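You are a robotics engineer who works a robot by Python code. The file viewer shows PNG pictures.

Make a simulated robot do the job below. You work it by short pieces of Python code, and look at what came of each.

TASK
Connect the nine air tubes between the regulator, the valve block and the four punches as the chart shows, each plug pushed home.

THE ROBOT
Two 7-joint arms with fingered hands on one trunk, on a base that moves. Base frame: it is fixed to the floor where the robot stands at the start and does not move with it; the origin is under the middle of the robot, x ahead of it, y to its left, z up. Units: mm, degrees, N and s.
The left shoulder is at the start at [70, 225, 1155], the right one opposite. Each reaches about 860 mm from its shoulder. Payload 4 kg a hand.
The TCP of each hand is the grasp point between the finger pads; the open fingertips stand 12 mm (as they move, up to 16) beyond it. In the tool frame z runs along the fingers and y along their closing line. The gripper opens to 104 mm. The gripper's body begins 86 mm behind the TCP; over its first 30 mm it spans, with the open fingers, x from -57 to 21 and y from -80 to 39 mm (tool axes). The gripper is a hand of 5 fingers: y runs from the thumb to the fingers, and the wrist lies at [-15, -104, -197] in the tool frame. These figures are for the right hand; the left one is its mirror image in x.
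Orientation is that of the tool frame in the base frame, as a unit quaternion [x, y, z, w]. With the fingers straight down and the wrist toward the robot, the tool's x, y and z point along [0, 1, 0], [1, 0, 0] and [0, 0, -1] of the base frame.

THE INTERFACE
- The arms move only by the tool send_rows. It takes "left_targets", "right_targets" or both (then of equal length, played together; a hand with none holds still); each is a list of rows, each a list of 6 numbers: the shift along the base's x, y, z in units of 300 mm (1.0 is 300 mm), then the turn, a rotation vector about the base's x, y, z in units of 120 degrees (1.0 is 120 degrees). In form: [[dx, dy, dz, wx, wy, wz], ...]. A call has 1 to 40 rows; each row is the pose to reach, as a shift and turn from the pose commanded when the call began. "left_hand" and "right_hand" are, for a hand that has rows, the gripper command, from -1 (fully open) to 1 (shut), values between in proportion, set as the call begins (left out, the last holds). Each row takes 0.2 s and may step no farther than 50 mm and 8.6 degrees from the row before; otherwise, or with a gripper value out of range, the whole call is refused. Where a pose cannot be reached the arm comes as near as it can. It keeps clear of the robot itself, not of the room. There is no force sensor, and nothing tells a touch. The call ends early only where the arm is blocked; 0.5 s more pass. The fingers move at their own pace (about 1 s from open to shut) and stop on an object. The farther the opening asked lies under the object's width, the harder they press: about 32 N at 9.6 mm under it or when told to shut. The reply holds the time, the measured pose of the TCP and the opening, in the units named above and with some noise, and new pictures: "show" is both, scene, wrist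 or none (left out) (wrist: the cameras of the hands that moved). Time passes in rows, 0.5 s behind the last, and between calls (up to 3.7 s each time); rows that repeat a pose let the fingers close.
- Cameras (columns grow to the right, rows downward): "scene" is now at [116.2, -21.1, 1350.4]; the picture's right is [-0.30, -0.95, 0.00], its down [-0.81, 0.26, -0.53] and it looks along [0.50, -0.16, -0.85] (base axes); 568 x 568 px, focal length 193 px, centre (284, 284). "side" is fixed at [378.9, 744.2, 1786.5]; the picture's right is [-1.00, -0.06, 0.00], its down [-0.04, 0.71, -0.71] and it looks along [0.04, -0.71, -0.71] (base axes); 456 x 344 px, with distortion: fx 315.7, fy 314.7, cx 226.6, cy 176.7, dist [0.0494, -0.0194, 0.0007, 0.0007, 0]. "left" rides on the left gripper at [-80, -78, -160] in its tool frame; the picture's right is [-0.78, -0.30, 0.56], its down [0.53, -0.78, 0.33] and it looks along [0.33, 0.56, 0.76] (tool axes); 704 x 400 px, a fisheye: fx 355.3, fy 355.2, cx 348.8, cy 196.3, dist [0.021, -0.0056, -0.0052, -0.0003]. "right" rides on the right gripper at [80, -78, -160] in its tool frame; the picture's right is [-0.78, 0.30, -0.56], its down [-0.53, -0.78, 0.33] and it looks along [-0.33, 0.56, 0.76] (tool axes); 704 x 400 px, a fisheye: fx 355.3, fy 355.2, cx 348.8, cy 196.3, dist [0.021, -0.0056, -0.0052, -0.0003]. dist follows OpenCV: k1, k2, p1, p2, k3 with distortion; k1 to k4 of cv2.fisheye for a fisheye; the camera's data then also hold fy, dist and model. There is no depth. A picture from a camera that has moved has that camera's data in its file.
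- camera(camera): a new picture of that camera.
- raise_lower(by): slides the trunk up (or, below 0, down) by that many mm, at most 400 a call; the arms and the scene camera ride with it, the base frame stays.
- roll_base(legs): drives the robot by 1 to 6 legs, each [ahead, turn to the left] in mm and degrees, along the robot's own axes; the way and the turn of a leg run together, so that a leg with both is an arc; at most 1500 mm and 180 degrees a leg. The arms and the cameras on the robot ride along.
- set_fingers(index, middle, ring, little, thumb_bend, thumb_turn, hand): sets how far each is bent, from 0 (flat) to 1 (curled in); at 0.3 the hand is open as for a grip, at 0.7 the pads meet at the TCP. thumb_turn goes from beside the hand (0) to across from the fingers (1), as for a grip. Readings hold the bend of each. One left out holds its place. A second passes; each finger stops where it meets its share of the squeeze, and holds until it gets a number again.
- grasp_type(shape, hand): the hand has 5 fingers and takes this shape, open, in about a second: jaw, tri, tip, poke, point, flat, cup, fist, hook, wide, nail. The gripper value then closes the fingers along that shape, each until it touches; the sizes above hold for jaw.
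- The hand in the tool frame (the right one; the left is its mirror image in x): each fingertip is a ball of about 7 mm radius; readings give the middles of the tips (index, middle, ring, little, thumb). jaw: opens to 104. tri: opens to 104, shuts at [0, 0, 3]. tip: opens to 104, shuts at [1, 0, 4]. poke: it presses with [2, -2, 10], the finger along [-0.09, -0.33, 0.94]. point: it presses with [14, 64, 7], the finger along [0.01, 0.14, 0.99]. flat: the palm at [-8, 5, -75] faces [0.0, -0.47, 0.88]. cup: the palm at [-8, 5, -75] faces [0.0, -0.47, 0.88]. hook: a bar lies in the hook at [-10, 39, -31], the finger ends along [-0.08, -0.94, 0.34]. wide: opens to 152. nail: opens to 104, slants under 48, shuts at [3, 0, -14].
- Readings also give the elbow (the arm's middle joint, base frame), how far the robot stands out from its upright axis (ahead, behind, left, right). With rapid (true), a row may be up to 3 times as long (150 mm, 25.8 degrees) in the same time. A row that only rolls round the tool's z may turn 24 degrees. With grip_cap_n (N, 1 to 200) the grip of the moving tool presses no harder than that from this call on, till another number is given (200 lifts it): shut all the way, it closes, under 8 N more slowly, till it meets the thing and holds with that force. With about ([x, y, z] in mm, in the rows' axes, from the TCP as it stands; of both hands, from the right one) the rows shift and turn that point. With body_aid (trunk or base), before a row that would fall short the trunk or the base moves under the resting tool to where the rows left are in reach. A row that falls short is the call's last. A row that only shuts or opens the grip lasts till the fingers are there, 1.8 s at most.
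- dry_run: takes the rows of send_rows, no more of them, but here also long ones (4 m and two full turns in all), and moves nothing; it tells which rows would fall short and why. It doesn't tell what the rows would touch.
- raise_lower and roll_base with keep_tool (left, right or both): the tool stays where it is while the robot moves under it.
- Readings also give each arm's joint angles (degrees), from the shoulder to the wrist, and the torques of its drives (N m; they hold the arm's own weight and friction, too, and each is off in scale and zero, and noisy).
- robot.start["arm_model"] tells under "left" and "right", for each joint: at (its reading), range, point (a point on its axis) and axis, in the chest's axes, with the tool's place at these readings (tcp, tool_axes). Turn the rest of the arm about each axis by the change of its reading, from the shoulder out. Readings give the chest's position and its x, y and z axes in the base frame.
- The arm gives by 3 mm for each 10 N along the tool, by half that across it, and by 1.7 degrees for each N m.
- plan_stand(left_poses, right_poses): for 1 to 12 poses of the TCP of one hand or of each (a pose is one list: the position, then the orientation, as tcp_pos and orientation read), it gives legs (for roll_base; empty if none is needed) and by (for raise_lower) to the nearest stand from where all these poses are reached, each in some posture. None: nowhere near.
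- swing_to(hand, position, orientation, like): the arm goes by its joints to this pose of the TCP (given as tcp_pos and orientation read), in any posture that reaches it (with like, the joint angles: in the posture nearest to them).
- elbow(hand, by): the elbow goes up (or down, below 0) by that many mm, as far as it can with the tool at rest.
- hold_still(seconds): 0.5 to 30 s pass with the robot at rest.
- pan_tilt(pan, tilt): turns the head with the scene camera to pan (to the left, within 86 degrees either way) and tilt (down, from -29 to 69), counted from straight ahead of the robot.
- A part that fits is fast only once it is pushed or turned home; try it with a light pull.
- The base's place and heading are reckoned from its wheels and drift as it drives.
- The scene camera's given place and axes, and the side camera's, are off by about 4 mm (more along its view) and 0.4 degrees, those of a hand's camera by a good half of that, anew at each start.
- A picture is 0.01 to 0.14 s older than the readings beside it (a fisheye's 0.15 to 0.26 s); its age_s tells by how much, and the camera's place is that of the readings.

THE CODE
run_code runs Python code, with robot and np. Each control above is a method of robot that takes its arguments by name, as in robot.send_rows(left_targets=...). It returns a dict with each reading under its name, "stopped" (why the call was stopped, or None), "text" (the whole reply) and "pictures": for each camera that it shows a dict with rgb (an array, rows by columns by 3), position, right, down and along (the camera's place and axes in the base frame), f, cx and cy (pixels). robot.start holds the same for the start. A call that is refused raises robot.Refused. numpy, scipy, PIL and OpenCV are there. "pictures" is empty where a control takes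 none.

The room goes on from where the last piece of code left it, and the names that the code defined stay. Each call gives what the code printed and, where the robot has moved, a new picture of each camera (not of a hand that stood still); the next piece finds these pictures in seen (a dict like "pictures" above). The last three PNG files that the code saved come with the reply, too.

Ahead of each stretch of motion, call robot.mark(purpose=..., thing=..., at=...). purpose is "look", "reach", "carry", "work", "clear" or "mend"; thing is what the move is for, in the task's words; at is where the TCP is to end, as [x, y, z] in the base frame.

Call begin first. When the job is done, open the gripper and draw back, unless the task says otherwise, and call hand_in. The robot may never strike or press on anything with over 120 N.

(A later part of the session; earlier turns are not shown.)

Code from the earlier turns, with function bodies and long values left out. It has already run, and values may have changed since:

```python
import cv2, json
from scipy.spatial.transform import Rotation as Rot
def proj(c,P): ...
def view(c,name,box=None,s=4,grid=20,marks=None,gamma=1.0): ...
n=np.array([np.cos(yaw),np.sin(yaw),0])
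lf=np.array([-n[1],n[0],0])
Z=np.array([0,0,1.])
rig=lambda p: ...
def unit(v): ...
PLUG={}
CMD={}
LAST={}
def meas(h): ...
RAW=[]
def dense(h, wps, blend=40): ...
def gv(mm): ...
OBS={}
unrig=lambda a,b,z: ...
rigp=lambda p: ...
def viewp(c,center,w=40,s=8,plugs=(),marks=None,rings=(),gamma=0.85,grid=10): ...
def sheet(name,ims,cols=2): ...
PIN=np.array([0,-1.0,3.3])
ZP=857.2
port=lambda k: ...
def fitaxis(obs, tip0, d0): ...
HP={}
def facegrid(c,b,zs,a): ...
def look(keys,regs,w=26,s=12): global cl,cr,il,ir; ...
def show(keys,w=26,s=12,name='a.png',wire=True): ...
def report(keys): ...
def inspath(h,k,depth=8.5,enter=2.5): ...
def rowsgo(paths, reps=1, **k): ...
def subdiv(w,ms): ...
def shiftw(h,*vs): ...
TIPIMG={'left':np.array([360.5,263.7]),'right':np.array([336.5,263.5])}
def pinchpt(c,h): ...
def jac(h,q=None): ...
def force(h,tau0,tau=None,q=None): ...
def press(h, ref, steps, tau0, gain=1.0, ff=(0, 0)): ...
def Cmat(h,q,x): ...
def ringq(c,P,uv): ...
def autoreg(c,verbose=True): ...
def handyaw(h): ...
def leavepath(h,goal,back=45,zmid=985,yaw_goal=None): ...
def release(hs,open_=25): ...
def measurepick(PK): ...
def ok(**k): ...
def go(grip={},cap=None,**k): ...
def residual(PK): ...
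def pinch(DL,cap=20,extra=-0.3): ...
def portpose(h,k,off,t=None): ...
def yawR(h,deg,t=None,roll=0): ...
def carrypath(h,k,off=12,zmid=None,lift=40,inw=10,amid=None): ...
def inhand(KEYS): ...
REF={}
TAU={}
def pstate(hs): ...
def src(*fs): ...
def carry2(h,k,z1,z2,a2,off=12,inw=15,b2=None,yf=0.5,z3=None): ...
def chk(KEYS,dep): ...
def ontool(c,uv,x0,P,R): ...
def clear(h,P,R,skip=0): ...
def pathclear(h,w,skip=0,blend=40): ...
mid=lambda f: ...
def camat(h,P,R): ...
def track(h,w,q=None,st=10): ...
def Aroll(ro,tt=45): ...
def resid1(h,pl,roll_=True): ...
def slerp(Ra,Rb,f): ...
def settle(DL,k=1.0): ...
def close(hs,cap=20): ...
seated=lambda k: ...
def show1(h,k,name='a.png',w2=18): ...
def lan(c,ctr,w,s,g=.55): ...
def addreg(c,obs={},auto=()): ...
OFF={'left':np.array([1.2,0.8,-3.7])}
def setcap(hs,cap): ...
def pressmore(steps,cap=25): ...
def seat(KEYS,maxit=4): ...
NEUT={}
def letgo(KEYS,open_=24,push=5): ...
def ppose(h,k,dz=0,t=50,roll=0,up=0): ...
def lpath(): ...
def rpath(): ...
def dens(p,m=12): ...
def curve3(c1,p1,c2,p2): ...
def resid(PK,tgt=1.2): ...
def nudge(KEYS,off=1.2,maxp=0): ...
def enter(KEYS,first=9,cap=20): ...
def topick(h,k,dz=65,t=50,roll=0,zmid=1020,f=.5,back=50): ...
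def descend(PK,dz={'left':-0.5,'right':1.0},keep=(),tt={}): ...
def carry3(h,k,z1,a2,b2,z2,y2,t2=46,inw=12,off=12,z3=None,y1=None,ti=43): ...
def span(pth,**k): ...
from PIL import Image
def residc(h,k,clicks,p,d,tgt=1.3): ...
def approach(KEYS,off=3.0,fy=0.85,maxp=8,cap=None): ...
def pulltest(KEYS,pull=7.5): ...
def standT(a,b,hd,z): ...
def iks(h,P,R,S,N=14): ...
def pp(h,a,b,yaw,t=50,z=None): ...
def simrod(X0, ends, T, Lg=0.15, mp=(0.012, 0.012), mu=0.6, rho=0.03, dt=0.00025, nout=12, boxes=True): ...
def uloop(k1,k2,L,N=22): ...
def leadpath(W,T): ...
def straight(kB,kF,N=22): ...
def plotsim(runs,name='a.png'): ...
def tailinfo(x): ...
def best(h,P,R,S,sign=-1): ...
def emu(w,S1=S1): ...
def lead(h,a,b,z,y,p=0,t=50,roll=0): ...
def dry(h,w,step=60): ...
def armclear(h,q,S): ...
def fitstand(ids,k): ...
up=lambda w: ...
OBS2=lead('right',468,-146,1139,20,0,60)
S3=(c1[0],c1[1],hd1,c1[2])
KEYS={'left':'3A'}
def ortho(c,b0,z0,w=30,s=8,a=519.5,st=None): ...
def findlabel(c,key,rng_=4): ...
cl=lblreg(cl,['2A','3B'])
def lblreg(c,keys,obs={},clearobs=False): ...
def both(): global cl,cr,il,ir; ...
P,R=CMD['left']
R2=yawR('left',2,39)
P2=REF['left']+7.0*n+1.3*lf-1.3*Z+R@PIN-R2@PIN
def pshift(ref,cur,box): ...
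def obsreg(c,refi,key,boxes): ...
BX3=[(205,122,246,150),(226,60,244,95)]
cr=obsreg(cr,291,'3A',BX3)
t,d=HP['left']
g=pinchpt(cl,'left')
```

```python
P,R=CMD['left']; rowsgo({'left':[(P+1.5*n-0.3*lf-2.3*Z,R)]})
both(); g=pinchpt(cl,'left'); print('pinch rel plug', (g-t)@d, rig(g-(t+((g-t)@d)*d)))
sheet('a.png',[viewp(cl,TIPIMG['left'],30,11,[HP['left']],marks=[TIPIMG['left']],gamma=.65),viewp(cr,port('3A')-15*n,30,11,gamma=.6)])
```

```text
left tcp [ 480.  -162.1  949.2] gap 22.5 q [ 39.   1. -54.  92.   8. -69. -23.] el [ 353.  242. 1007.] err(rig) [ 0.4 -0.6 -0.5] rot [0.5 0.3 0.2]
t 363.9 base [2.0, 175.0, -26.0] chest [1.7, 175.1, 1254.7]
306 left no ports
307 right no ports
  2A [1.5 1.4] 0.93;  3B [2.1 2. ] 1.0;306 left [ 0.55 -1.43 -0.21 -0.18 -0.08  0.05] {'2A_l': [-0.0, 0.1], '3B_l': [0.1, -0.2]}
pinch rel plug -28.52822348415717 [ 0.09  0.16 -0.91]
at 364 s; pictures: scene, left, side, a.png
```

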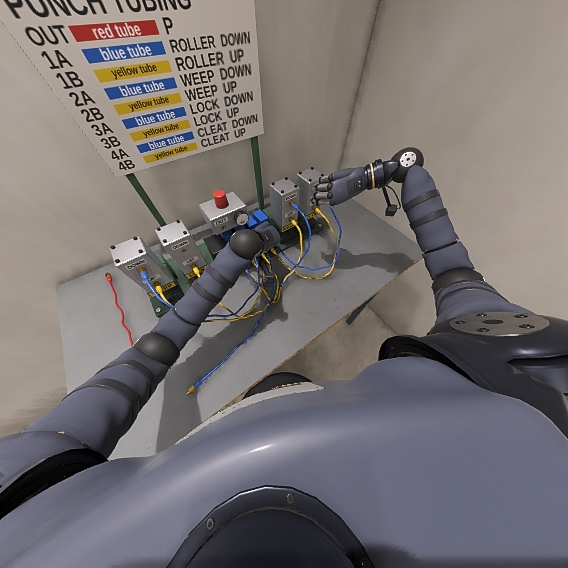

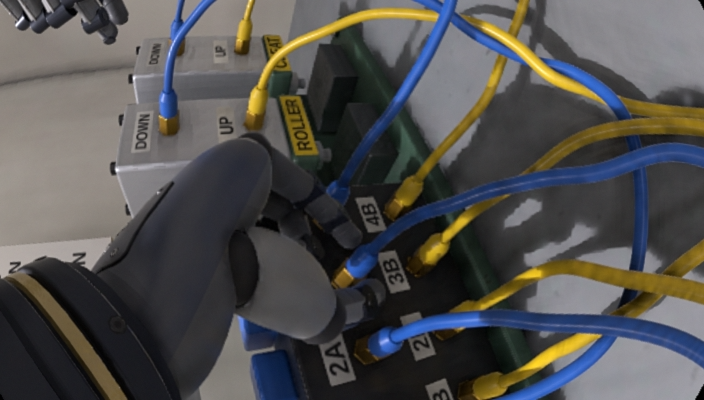

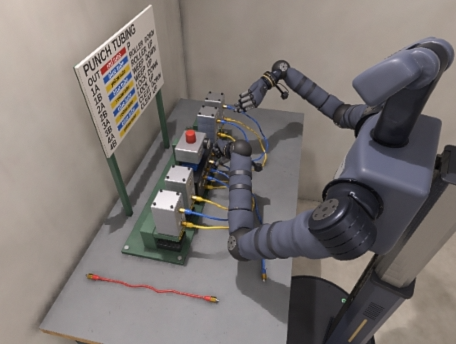

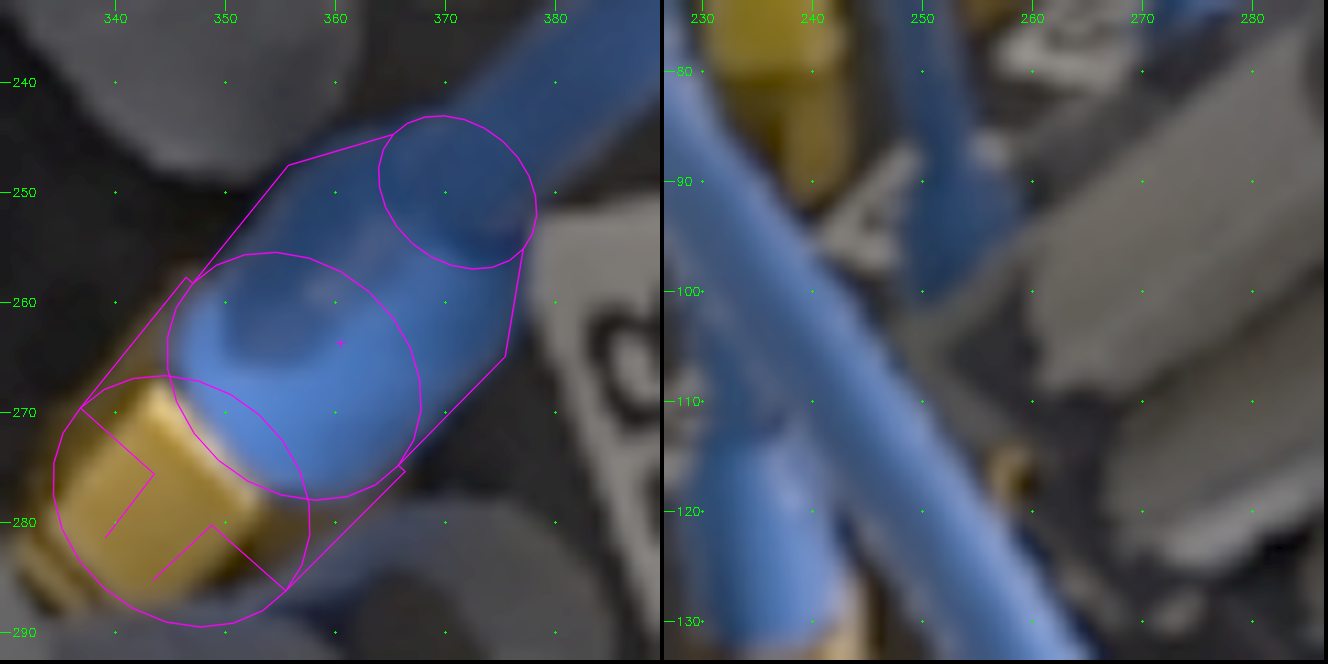

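```python
h='left'; P,R=CMD[h]; TAU[h]=np.array(LAST[h+'_joint torques']); OFF[h]=rig(P-meas(h)[0]); REF[h]=meas(h)[0]+(port('3A')-28.5*n-0.7*Z-g)
print(rig(meas(h)[0]-REF[h]),OFF[h])
rowsgo({h:[CMD[h]]*3},grip_cap_n=20,left_hand=gv(5)); pstate([h])
b=lambda x,dz=0,dy=0:REF[h]+(OFF[h][0]+x)*n+(OFF[h][1]+dy)*lf+(OFF[h][2]+dz)*Z
rowsgo({h:[(b(9,-1.0,0),R),(b(12,-1.0,1.0),R),(b(16,-1.8,2.6),R)]},grip_cap_n=23); pstate([h])
chk(KEYS,8.5)
```

```text
[ 9.17 -0.37 -3.47] [-0.39  0.59  0.5 ]
left tcp [ 480.2 -161.8  949.7] gap 11.4 q [ 39.   1. -54.  93.   8. -69. -23.] el [ 353.  242. 1007.] err(rig) [ 0.5 -0.3  0. ] rot [0.2 0.  0.3]
t 365.6 base [2.0, 175.0, -26.0] chest [1.8, 175.3, 1254.7]
  left cmd [ 8.8  0.2 -3. ] meas [ 9.3 -0.  -3. ] F [-0.8 -1.5 -1.3] gap 11.4 [ -1.8  10.3   3.4  -0.2 -12.9   4. ]
left tcp [ 480.4 -162.8  953.7] gap 11.5 q [ 39.   1. -54.  93.   9. -68. -23.] el [ 354.  245. 1008.] err(rig) [-5.9 -4.2  2.3] rot [-0.1 -0.1 -0.1]
t 366.7 base [1.9, 175.0, -26.0] chest [0.0, 174.9, 1253.9]
  left cmd [15.6  3.2 -1.3] meas [ 9.7 -1.   1. ] F [6.7 2.  2.3] gap 11.5 [ -1.2  10.4   2.9  -0.1 -12.3   1.7]
308 left no ports
309 right no ports
  2A [3.1 1.2] 1.09;  3B [3.3 1.6] 1.07;308 left [ 0.15 -2.46  0.68 -0.18 -0.04 -0.02] {'2A_l': [-0.0, -0.1], '3B_l': [0.0, 0.1]}
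at 367 s; pictures: scene, left, side, a.png
```

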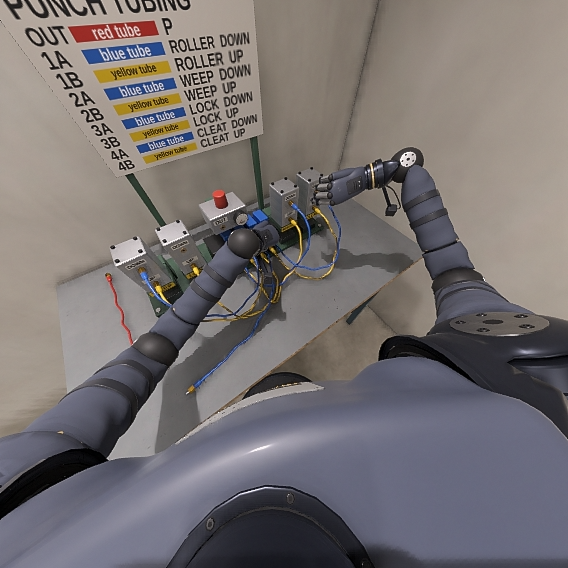

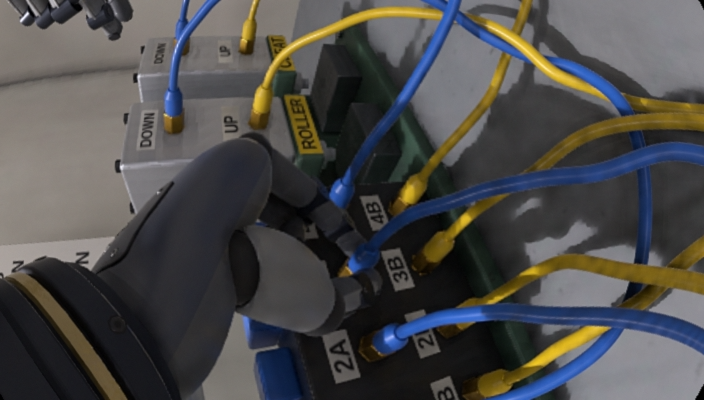

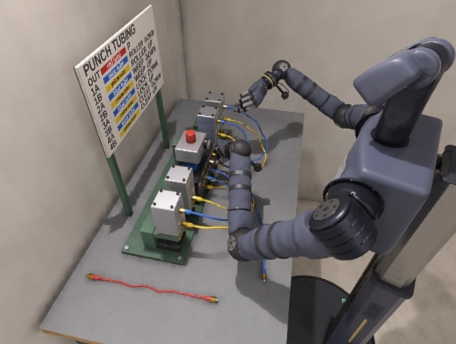

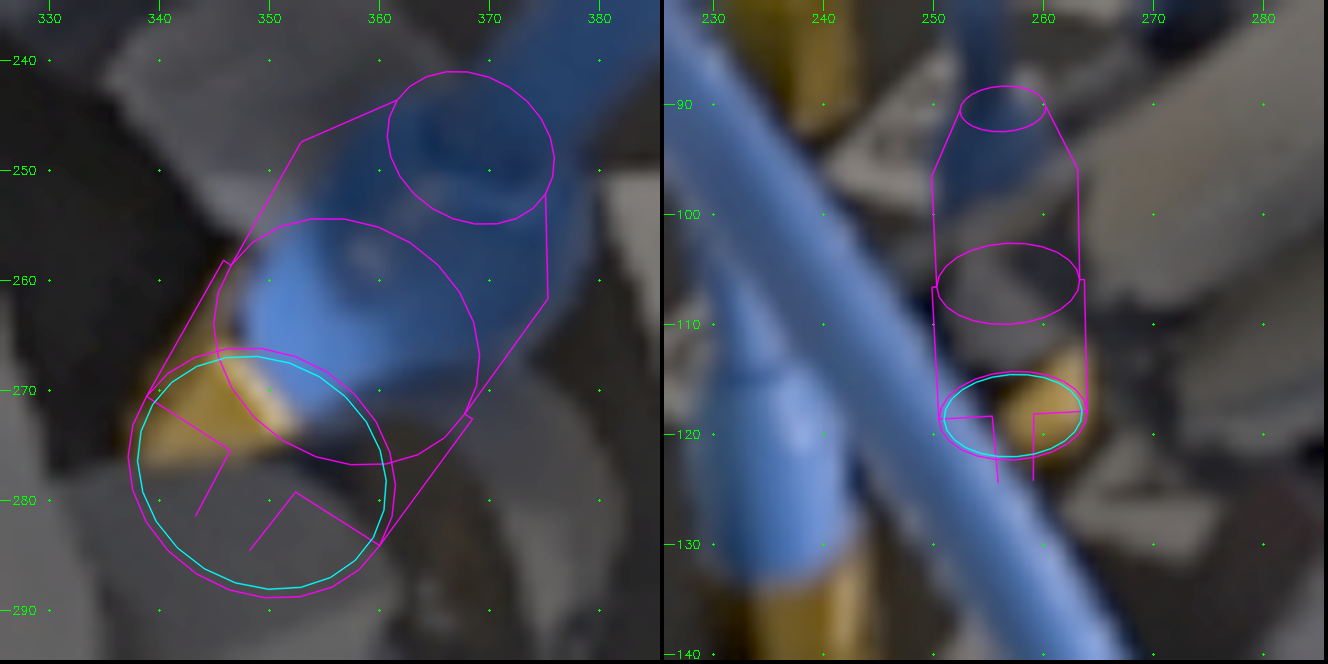

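```python
P,R=CMD[h]; rowsgo({h:[(P+4*n+1.3*lf-0.6*Z,R),(P+8.5*n+2.7*lf-1.3*Z,R)]},grip_cap_n=25); pstate([h]); chk(KEYS,8.5)
```

```text
left tcp [ 482.5 -163.2  953.5] gap 10.4 q [ 40.   2. -53.  92.  10. -68. -24.] el [ 359.  243. 1009.] err(rig) [-12.3  -7.    3.4] rot [-0.2  0.3 -0.5]
t 367.5 base [1.8, 175.1, -26.0] chest [-1.8, 175.4, 1254.1]
  left cmd [24.1  5.9 -2.6] meas [11.8 -1.1  0.8] F [17.4  1.6 -0.9] gap 10.4 [ -1.6   9.9   2.9  -2.2 -11.5   2.5]
310 left no ports
311 right no ports
  2A [2.6 2.6] 1.05;  3B [3.2 3.4] 1.07;310 left [ 1.2  -2.58  0.18 -0.2  -0.15  0.04] {'2A_l': [0.0, -0.0], '3B_l': [0.1, -0.0]}
at 368 s; pictures: scene, side, a.png
```

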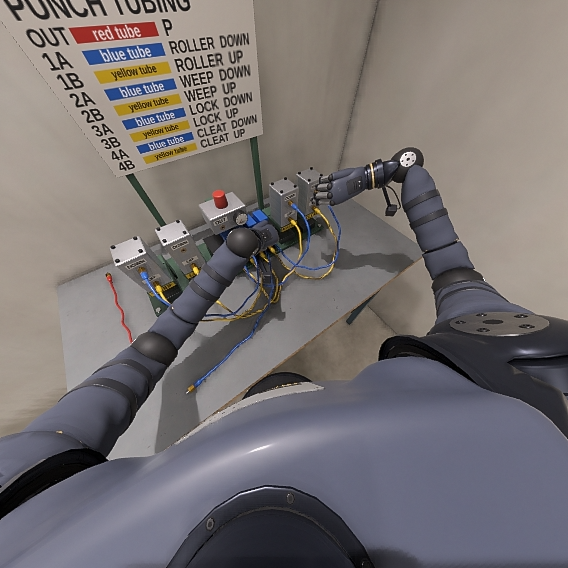

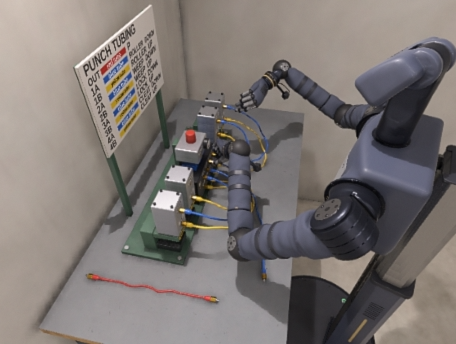

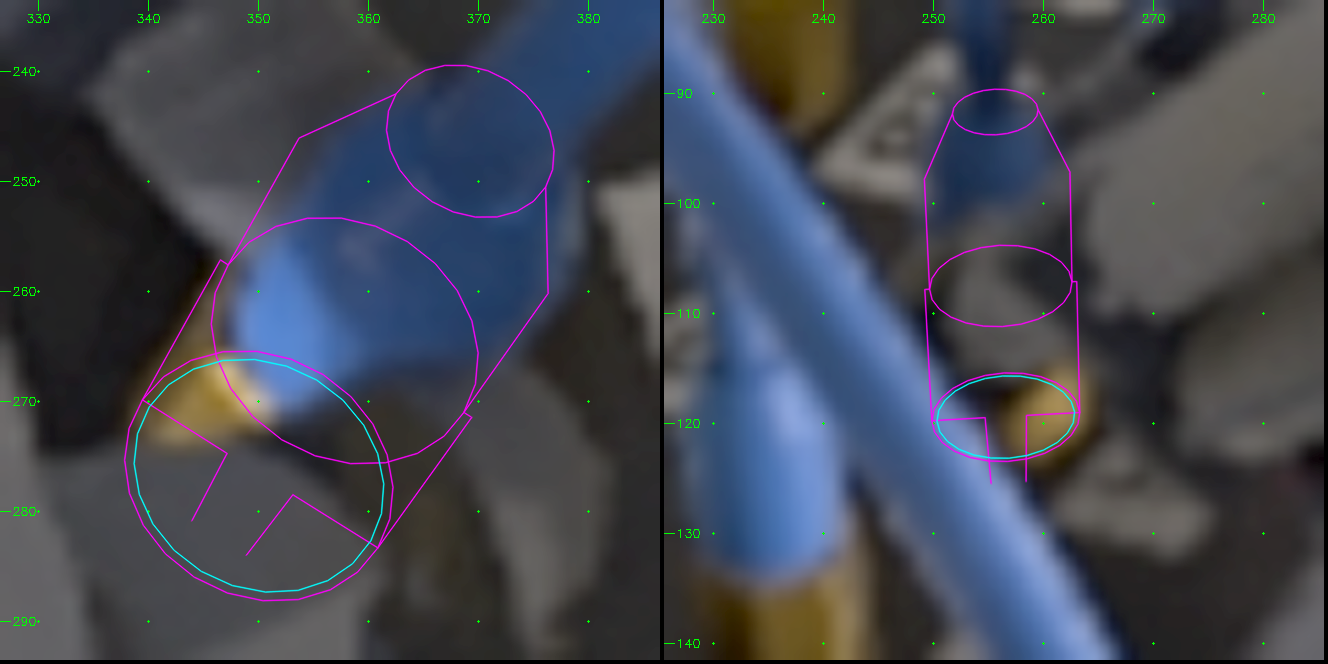

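```python
OFF[h]=OFF[h]+[0,0,-1.0]
pulltest(KEYS,7.5); chk(KEYS,8.5)
```

```text
left tcp [ 479.  -162.5  952. ] gap 10.2 q [ 39.   1. -54.  93.   8. -69. -22.] el [ 353.  243. 1004.] err(rig) [ 3.9 -0.8 -0.2] rot [ 0.  -0.2  0.4]
t 369.0 base [2.1, 174.9, -25.9] chest [3.5, 175.7, 1254.0]
  left cmd [ 4.3 -0.2 -0.5] meas [ 8.2 -0.9 -0.7] F [-7.5 -1.   2. ] gap 10.2 [ -0.8  10.    3.3   0.4 -11.2   3.4]
312 left no ports
313 right no ports
  2A [2.8 0.4] 1.15;  3B [2.8 0.6] 1.07;312 left [-0.29 -1.93  0.89 -0.15  0.   -0.08] {'2A_l': [-0.1, -0.2], '3B_l': [0.1, 0.1]}
at 369 s; pictures: scene, right, left, side, a.png
```

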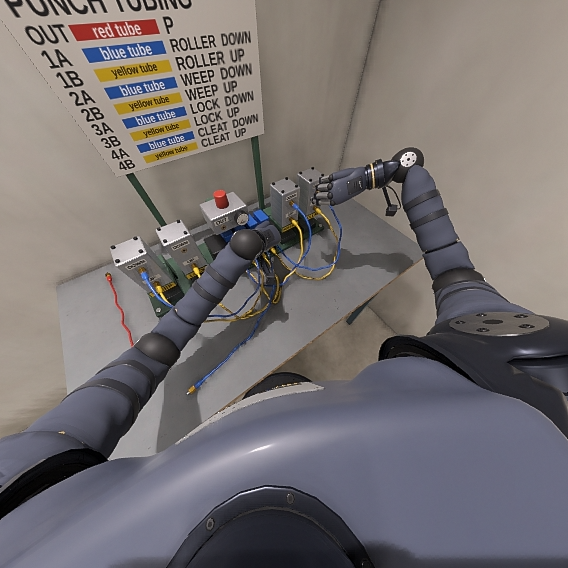

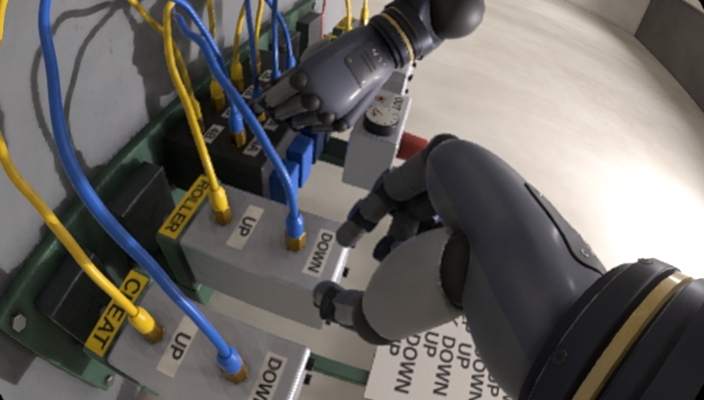

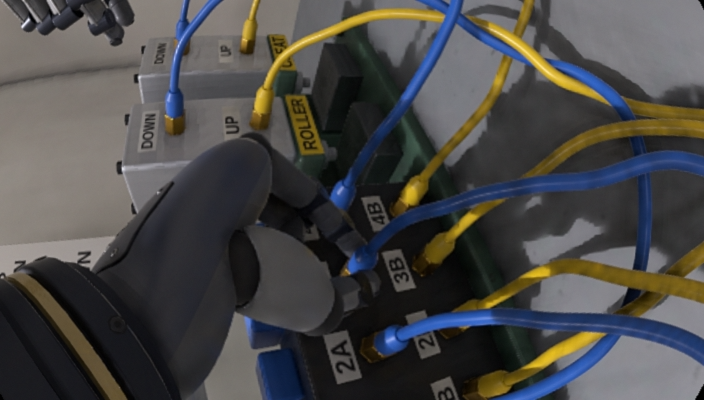

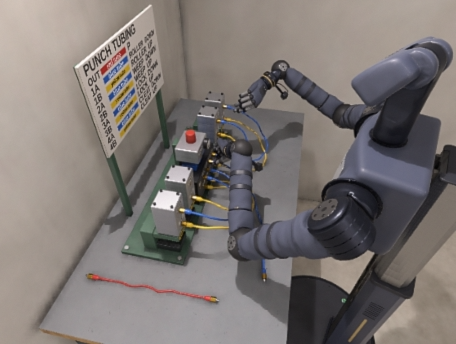

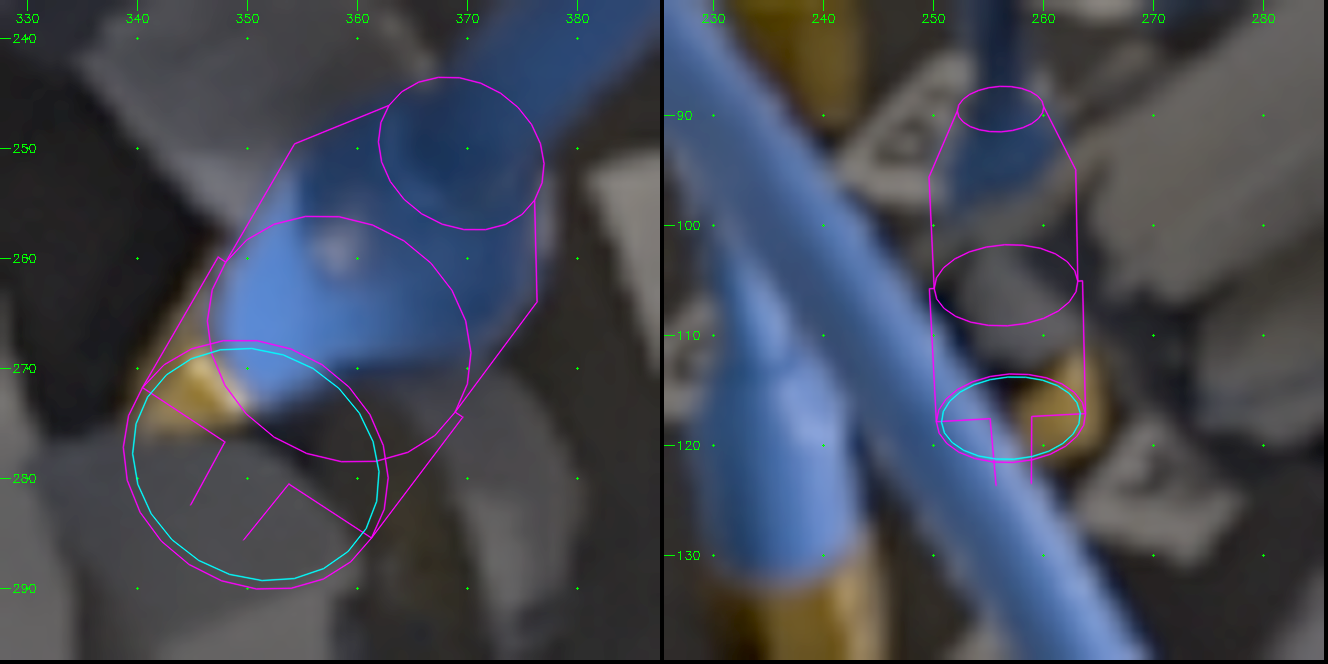

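```python
NEUT[h]=NEUT[h]-1.0*n-0.3*Z
letgo(KEYS,open_=23); pstate(KEYS); chk(KEYS,8.5)
```

```text
left tcp [ 479.5 -162.9  953.4] gap 10.5 q [ 39.   1. -54.  93.   9. -69. -23.] el [ 354.  243. 1005.] err(rig) [-2.  -1.8  1.5] rot [-0.  -0.1  0.3]
t 370.1 base [1.9, 175.0, -26.0] chest [3.2, 175.3, 1254.1]
left tcp [ 479.8 -163.   953.2] gap 16.3 q [ 39.   1. -54.  93.   8. -69. -23.] el [ 354.  243. 1005.] err(rig) [-0.7 -1.9  1.3] rot [-0.  -0.3  0.3]
t 370.8 base [2.0, 175.0, -26.0] chest [3.4, 175.3, 1254.1]
  left cmd [ 9.8  0.6 -0.8] meas [ 9.1 -1.3  0.5] F [-1.7  2.   2.2] gap 16.3 [ -1.8  12.7   4.   -0.8 -16.4   3.3]
314 left no ports
315 right no ports
  2A [1.7 0.6] 1.08;  3B [1.8 1. ] 1.07;314 left [ 0.04 -1.23  0.28 -0.13 -0.05 -0.04] {'2A_l': [-0.1, -0.1], '3B_l': [0.1, 0.0]}
at 371 s; pictures: scene, left, side, a.png
```

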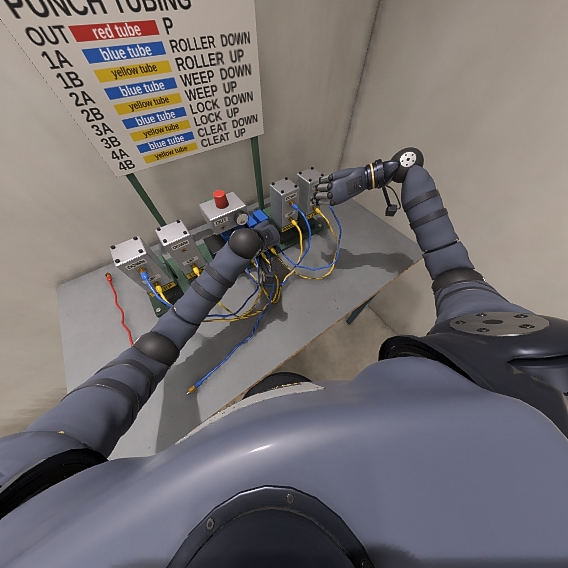

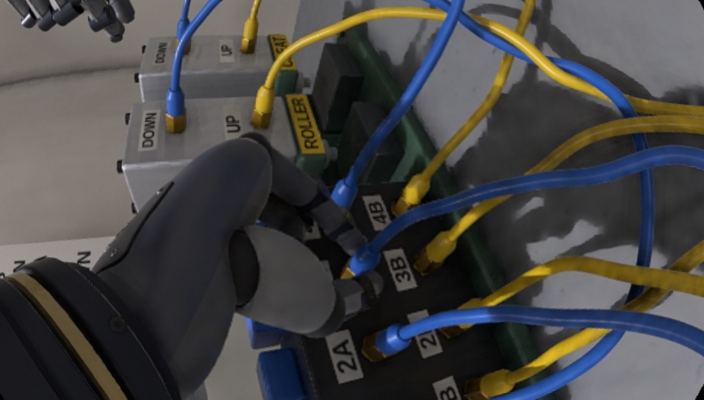

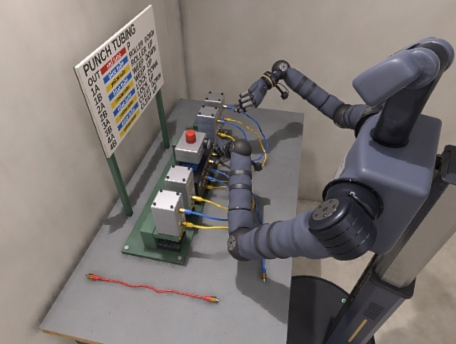

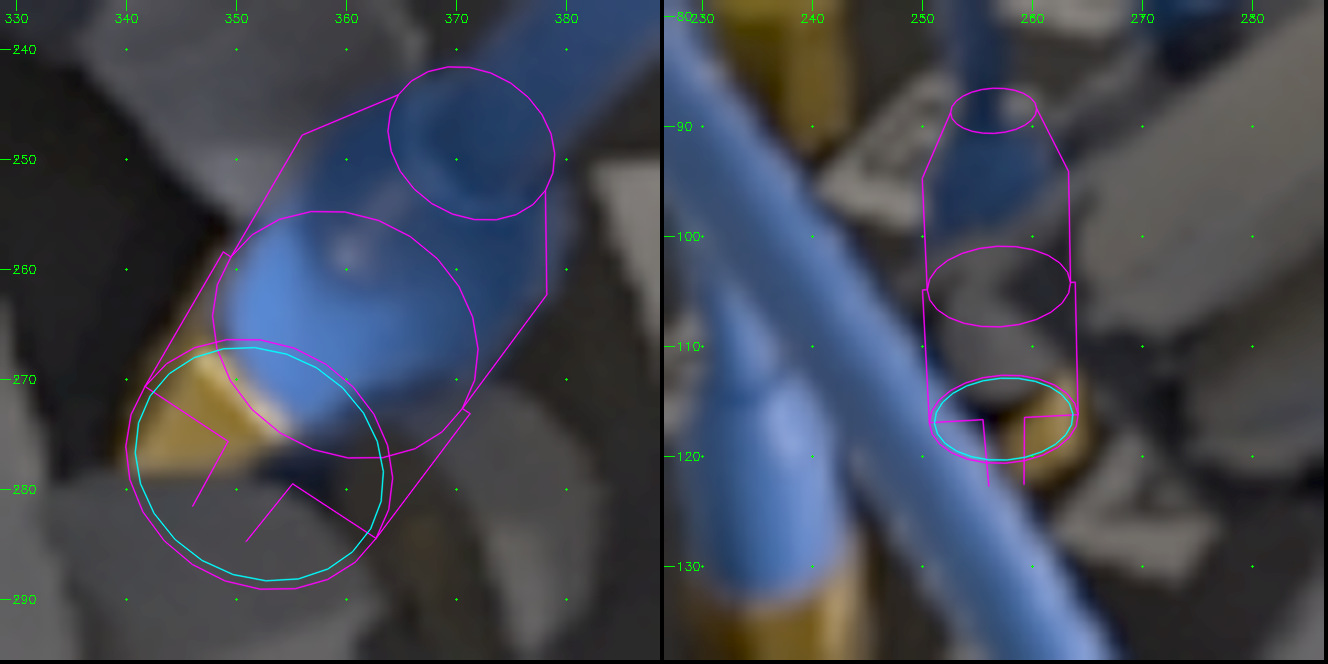

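```python
both(); sheet('a.png',[viewp(cl,port('3A')-16*n,30,11,[seated('3A')],gamma=.65),viewp(cl,port('2A')-16*n,30,11,[seated('2A')],gamma=.65)])
PLUG['redB']=(unrig(788,413.3,ZP),unit(n-0.005*lf)); PK={'left':'redB'}
P,R=CMD['left']
wl=[(P-55*R[:,2],R),lead('left',400,60,1085,-12,0,45),lead('left',470,330,1125,-12,0,48),lead('left',640,410,1020,-3,0,50),ppose('left','redB',65)]
wr=[OBS2]
print(ok(step=38,left=wl,right=wr),pathclear('left',wl),pathclear('right',wr),dry('left',wl+[ppose('left','redB',0)]))
print(span({'left':wl,'right':wr},step=38))
for t_ in track('left',wl,st=90): print(t_.round(),armclear('left',t_[:7],S3))
```

```text
316 left no ports
317 right no ports
  2A [1.7 0.6] 1.08;  3B [1.7 1. ] 1.06;316 left [ 0.04 -1.21  0.32 -0.13 -0.05 -0.05] {'2A_l': [-0.1, -0.1], '3B_l': [0.1, 0.0]}
(False, 'left hand would fall short: row 9, 10, 11, 12, 13, 14, 15, 16 (row 9: joint 4 at its end (1 is at the shoulder); short by 10.0 mm and 0.0 degrees; another posture of the arm reaches the last pose; with body_aid the robot looks for a place from which the rows are in reach)') ((11.4, 'valve', (0, 20, 3)), 0.0) ((49.9, 'ROLL', (0, -20, 3)), 0.59) left hand would fall short: row 13, 14, 15, 16, 17, 18, 19, 20, 21 (row 13: joint 4 at its end (1 is at the shoulder); short by 27.0 mm and 0.0 degrees; another posture of the arm reaches the last pose; with body_aid the robot looks for a place from which the 
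[228. 210. 213. 228. 247. 268. 292. 319. 347. 376. 405. 434. 464. 494. 519. 535. 547. 561. 577. 594. 610. 622. 634. 647. 659. 666.]
[ 41.   3. -56.  93.  10. -68. -21.   0.  26.] ((46, 'gauge', 3), (12.2, 'valve', (0, 20, 3)), array([ 323.,  299., 1011.]))
[ 43.   6. -57. 110.  13. -80. -18.   0.  29.] ((100, 'gauge', 3), (53.3, 'gauge', (-46, 36, -55)), array([ 337.,  316., 1019.]))
[ 44.  18. -55. 129.  22. -86. -20.   0.  15.] ((122, 'WEEP', 3), (78.6, 'gauge', (0, 20, 3)), array([ 355.,  381., 1033.]))
[ 45.  33. -48. 143.  36. -84. -21.   0.   1.] ((136, 'WEEP', 3), (99.3, 'LOCK', (0, -20, 3)), array([ 362.,  464., 1063.]))
[ 39.  56. -34. 144.  52. -69. -26.  34.   0.] ((146, 'WEEP', 3), (57.8, 'WEEP', (0, -20, 3)), array([ 319.,  583., 1114.]))
[ 20.  93. -19. 144.  71. -33. -35.  14.   0.] ((165, 'WEEP', 3), (49.4, 'WEEP', (0, -20, 3)), array([ 223.,  679., 1272.]))
[ 35. 109. -43. 136. 112. -17. -80.   0.   8.] ((183, 'WEEP', 3), (44.2, 'WEEP', (0, 20, 3)), array([ 165.,  683., 1341.]))
[ 36.  99. -49. 122. 112. -19. -88.   0.  22.] ((155, 'WEEP', 3), (34.9, 'WEEP', (3, 47, -30)), array([ 198.,  685., 1291.]))
[ 36.  88. -50. 106. 116. -21. -99.   0.  38.] ((155, 'WEEP', 3), (65.6, 'WEEP', (3, 47, -30)), array([ 234.,  675., 1240.]))
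[  35.   72.  -45.   87.  113.  -28. -107.    0.   51.] ((156, 'WEEP', 3), (88.4, 'WEEP', (6, 45, -62)), array([ 276.,  642., 1169.]))
at 371 s; pictures: scene, side, a.png
```

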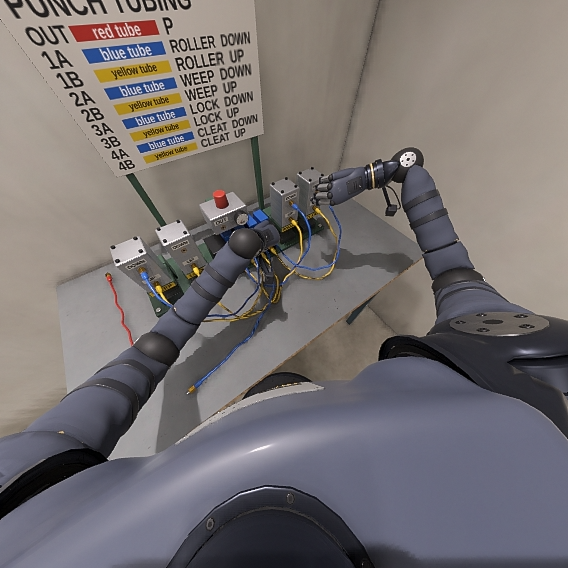

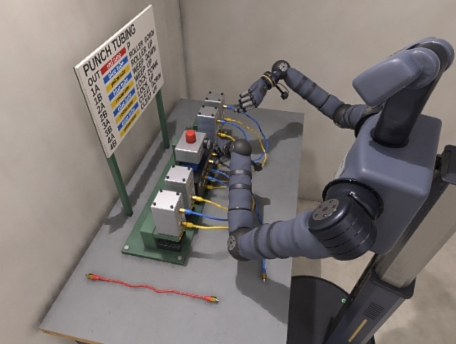

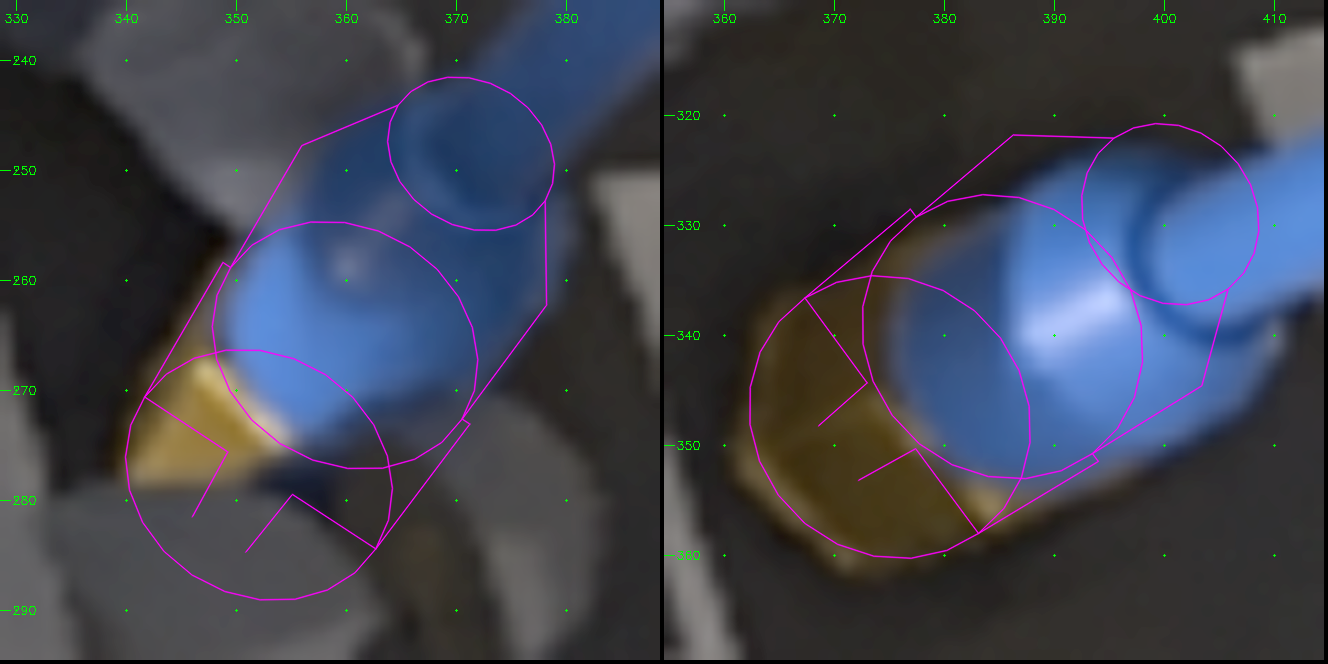

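```python
P,R=CMD['left']
for mid in ([lead('left',410,50,1050,-32,0,55),lead('left',460,280,1120,-40,0,66),lead('left',620,395,1040,-15,0,58)],[lead('left',400,50,1050,-40,0,60),lead('left',450,280,1115,-48,0,72),lead('left',620,395,1040,-20,0,60)]):
    wl=[(P-55*R[:,2],R)]+mid+[ppose('left','redB',65)]
    print(ok(step=38,left=wl,right=wr),pathclear('left',wl[1:],skip=0),dry('left',wl+[ppose('left','redB',0)]))
    Y=dense('left',wl); print(min((clear('left',y[:3],Rot.from_quat(y[3:]).as_matrix()),rigp(y[:3]).round().tolist()) for y in Y[150:-100:10]))
    if ok(step=38,left=wl,right=wr)[0]: break
Y=dense('left',wl); print([rigp(y[:3]).round().tolist() for y in Y[::70]])
```

```text
(True, 'every row is in reach') ((11.4, 'valve', (0, 20, 3)), 0.0) every row is in reach
((17.2, 'WEEP', (0, 20, 3)), [514.0, 322.0, 1093.0])
[[498.0, -88.0, 952.0], [460.0, -76.0, 998.0], [440.0, -31.0, 1019.0], [421.0, 17.0, 1038.0], [412.0, 70.0, 1058.0], [425.0, 135.0, 1077.0], [440.0, 201.0, 1097.0], [456.0, 265.0, 1114.0], [499.0, 311.0, 1101.0], [552.0, 348.0, 1074.0], [605.0, 385.0, 1047.0], [658.0, 400.0, 1007.0], [712.0, 407.0, 962.0]]
at 371 s; pictures: scene, side
```

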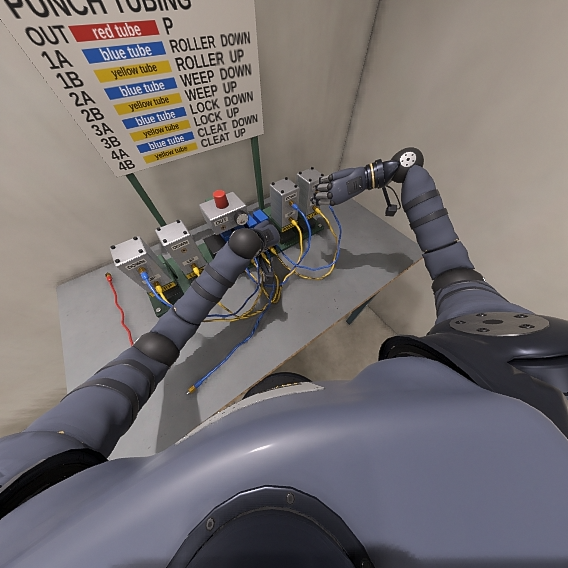

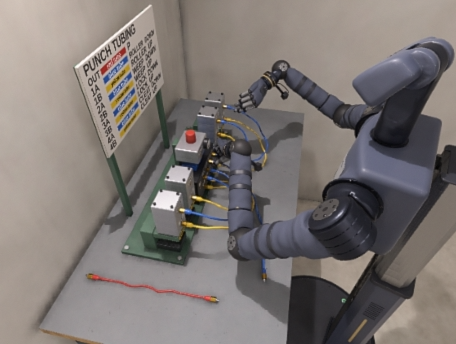

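```python
wl=[(P-55*R[:,2],R),lead('left',408,50,1055,-34,0,56),lead('left',450,305,1130,-42,0,68),lead('left',610,412,1055,-16,0,58),ppose('left','redB',65)]
Y=dense('left',wl); mc=min((clear('left',y[:3],Rot.from_quat(y[3:]).as_matrix()),rigp(y[:3]).round().tolist()) for y in Y[150:-100:10]); print(mc,dry('left',wl+[ppose('left','redB',0)]))
assert mc[0][0]>30
robot.mark(purpose='reach',thing='red tube for OUT - P',at=ppose('left','redB',0,50)[0].round().tolist())
LBL={'left':[],'right':[]}
go(step=38,left=wl,right=wr,grip={'left':gv(27)})
measurepick(PK)
```

```text
((42.4, 'WEEP', (0, 20, 3)), [501.0, 342.0, 1106.0]) every row is in reach
left tcp [809.5 295.2 924.7] gap 29.3 q [  58.   63.  -76.   66.  141.  -25. -132.] el [ 417.  540. 1168.] err(rig) [ 0.3 -0.8  0.4] rot [-0.2 -0.   0.1]
right tcp [ 441.2 -213.  1138.2] gap 24.2 q [  43.   39.  -17.   99.  103.  -79. -112.] el [  49. -325. 1075.] err(rig) [ 1.   1.3 -2.5] rot [0.  0.1 0. ]
t 377.4 base [2.0, 175.0, -26.0] chest [1.7, 175.7, 1252.2]
318 left no ports
319 right [ 0.05  0.17  0.02  0.04 -0.01  0.  ] {'OUT': [0.0, 0.0]}
[ 4. -1.  0.] 20 redB [792.  412.3 857.2] yaw -0.3 pitch 0.0
at 377 s; pictures: scene, right, left, side, a.png
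```

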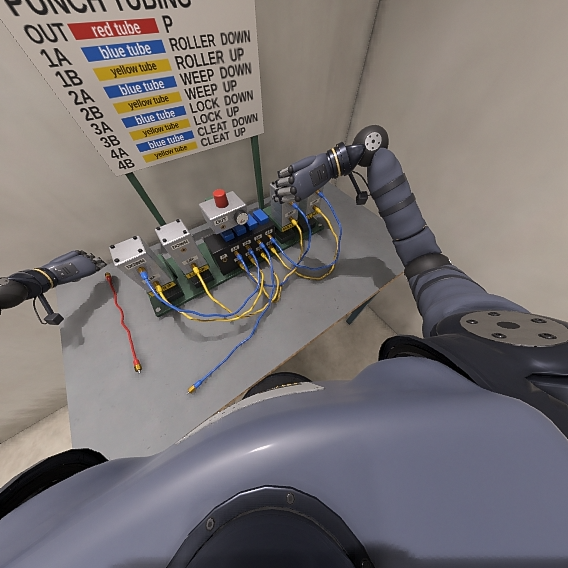

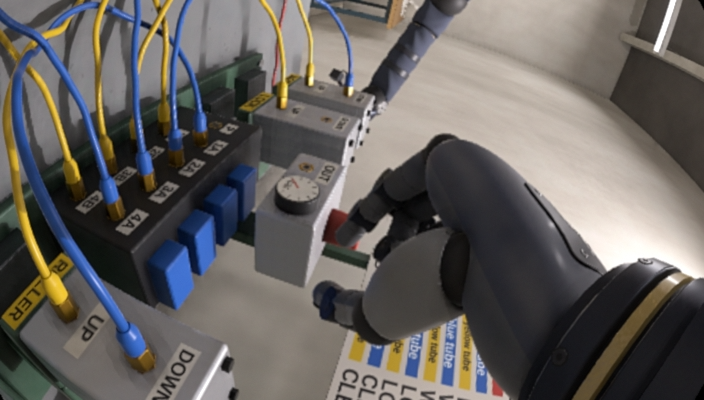

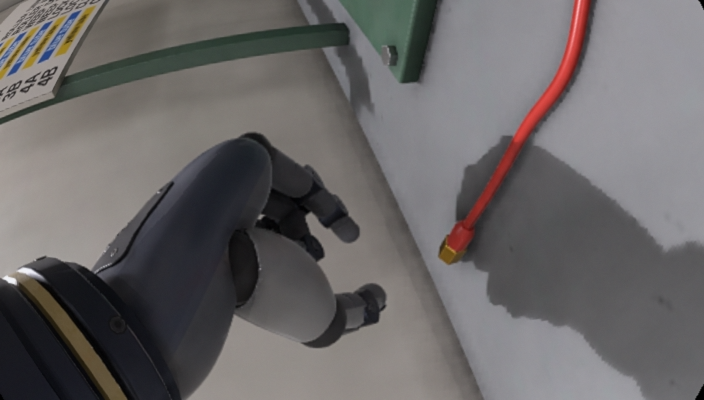

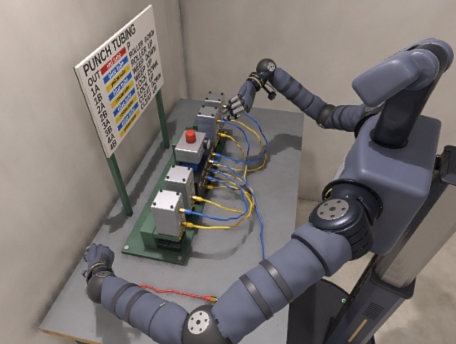

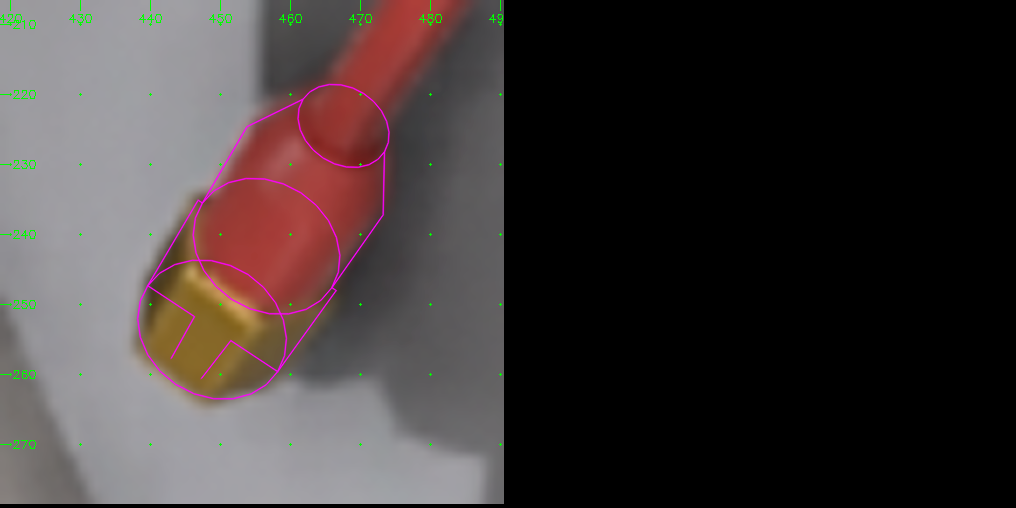

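```python
descend(PK,dz={'left':-0.2})
DL=resid(PK,0.6); print(rig(DL['left']))
im=view(cr,None,(50,60,260,250),6,grid=10,gamma=.6,marks=proj(cr,[port(k)-s*n for k in ('P','1A','2A','3A','4A','1B','2B','3B','4B') for s in (0,16.2,36.5)])); Image.fromarray(im).save('b.png')
```

```text
left tcp [810.9 295.2 861.7] gap 29.3 q [  46.   55.  -62.   55.  140.  -28. -141.] el [ 413.  510. 1118.] err(rig) [-2.3  0.5  2.6] rot [-0.2 -0.   0.1]
t 379.0 base [2.0, 175.0, -26.0] chest [1.9, 175.6, 1252.9]
320 left no ports
321 right [ 0.07  0.18  0.02  0.05 -0.02  0.  ] {'OUT': [0.0, 0.0]}
left plug moved [-1.9 -0.3  0.5] to go: along 0.2 y -0.4 up -2.0
[ 0.23  0.45 -1.39]
at 379 s; pictures: scene, left, side, a.png, b.png
```

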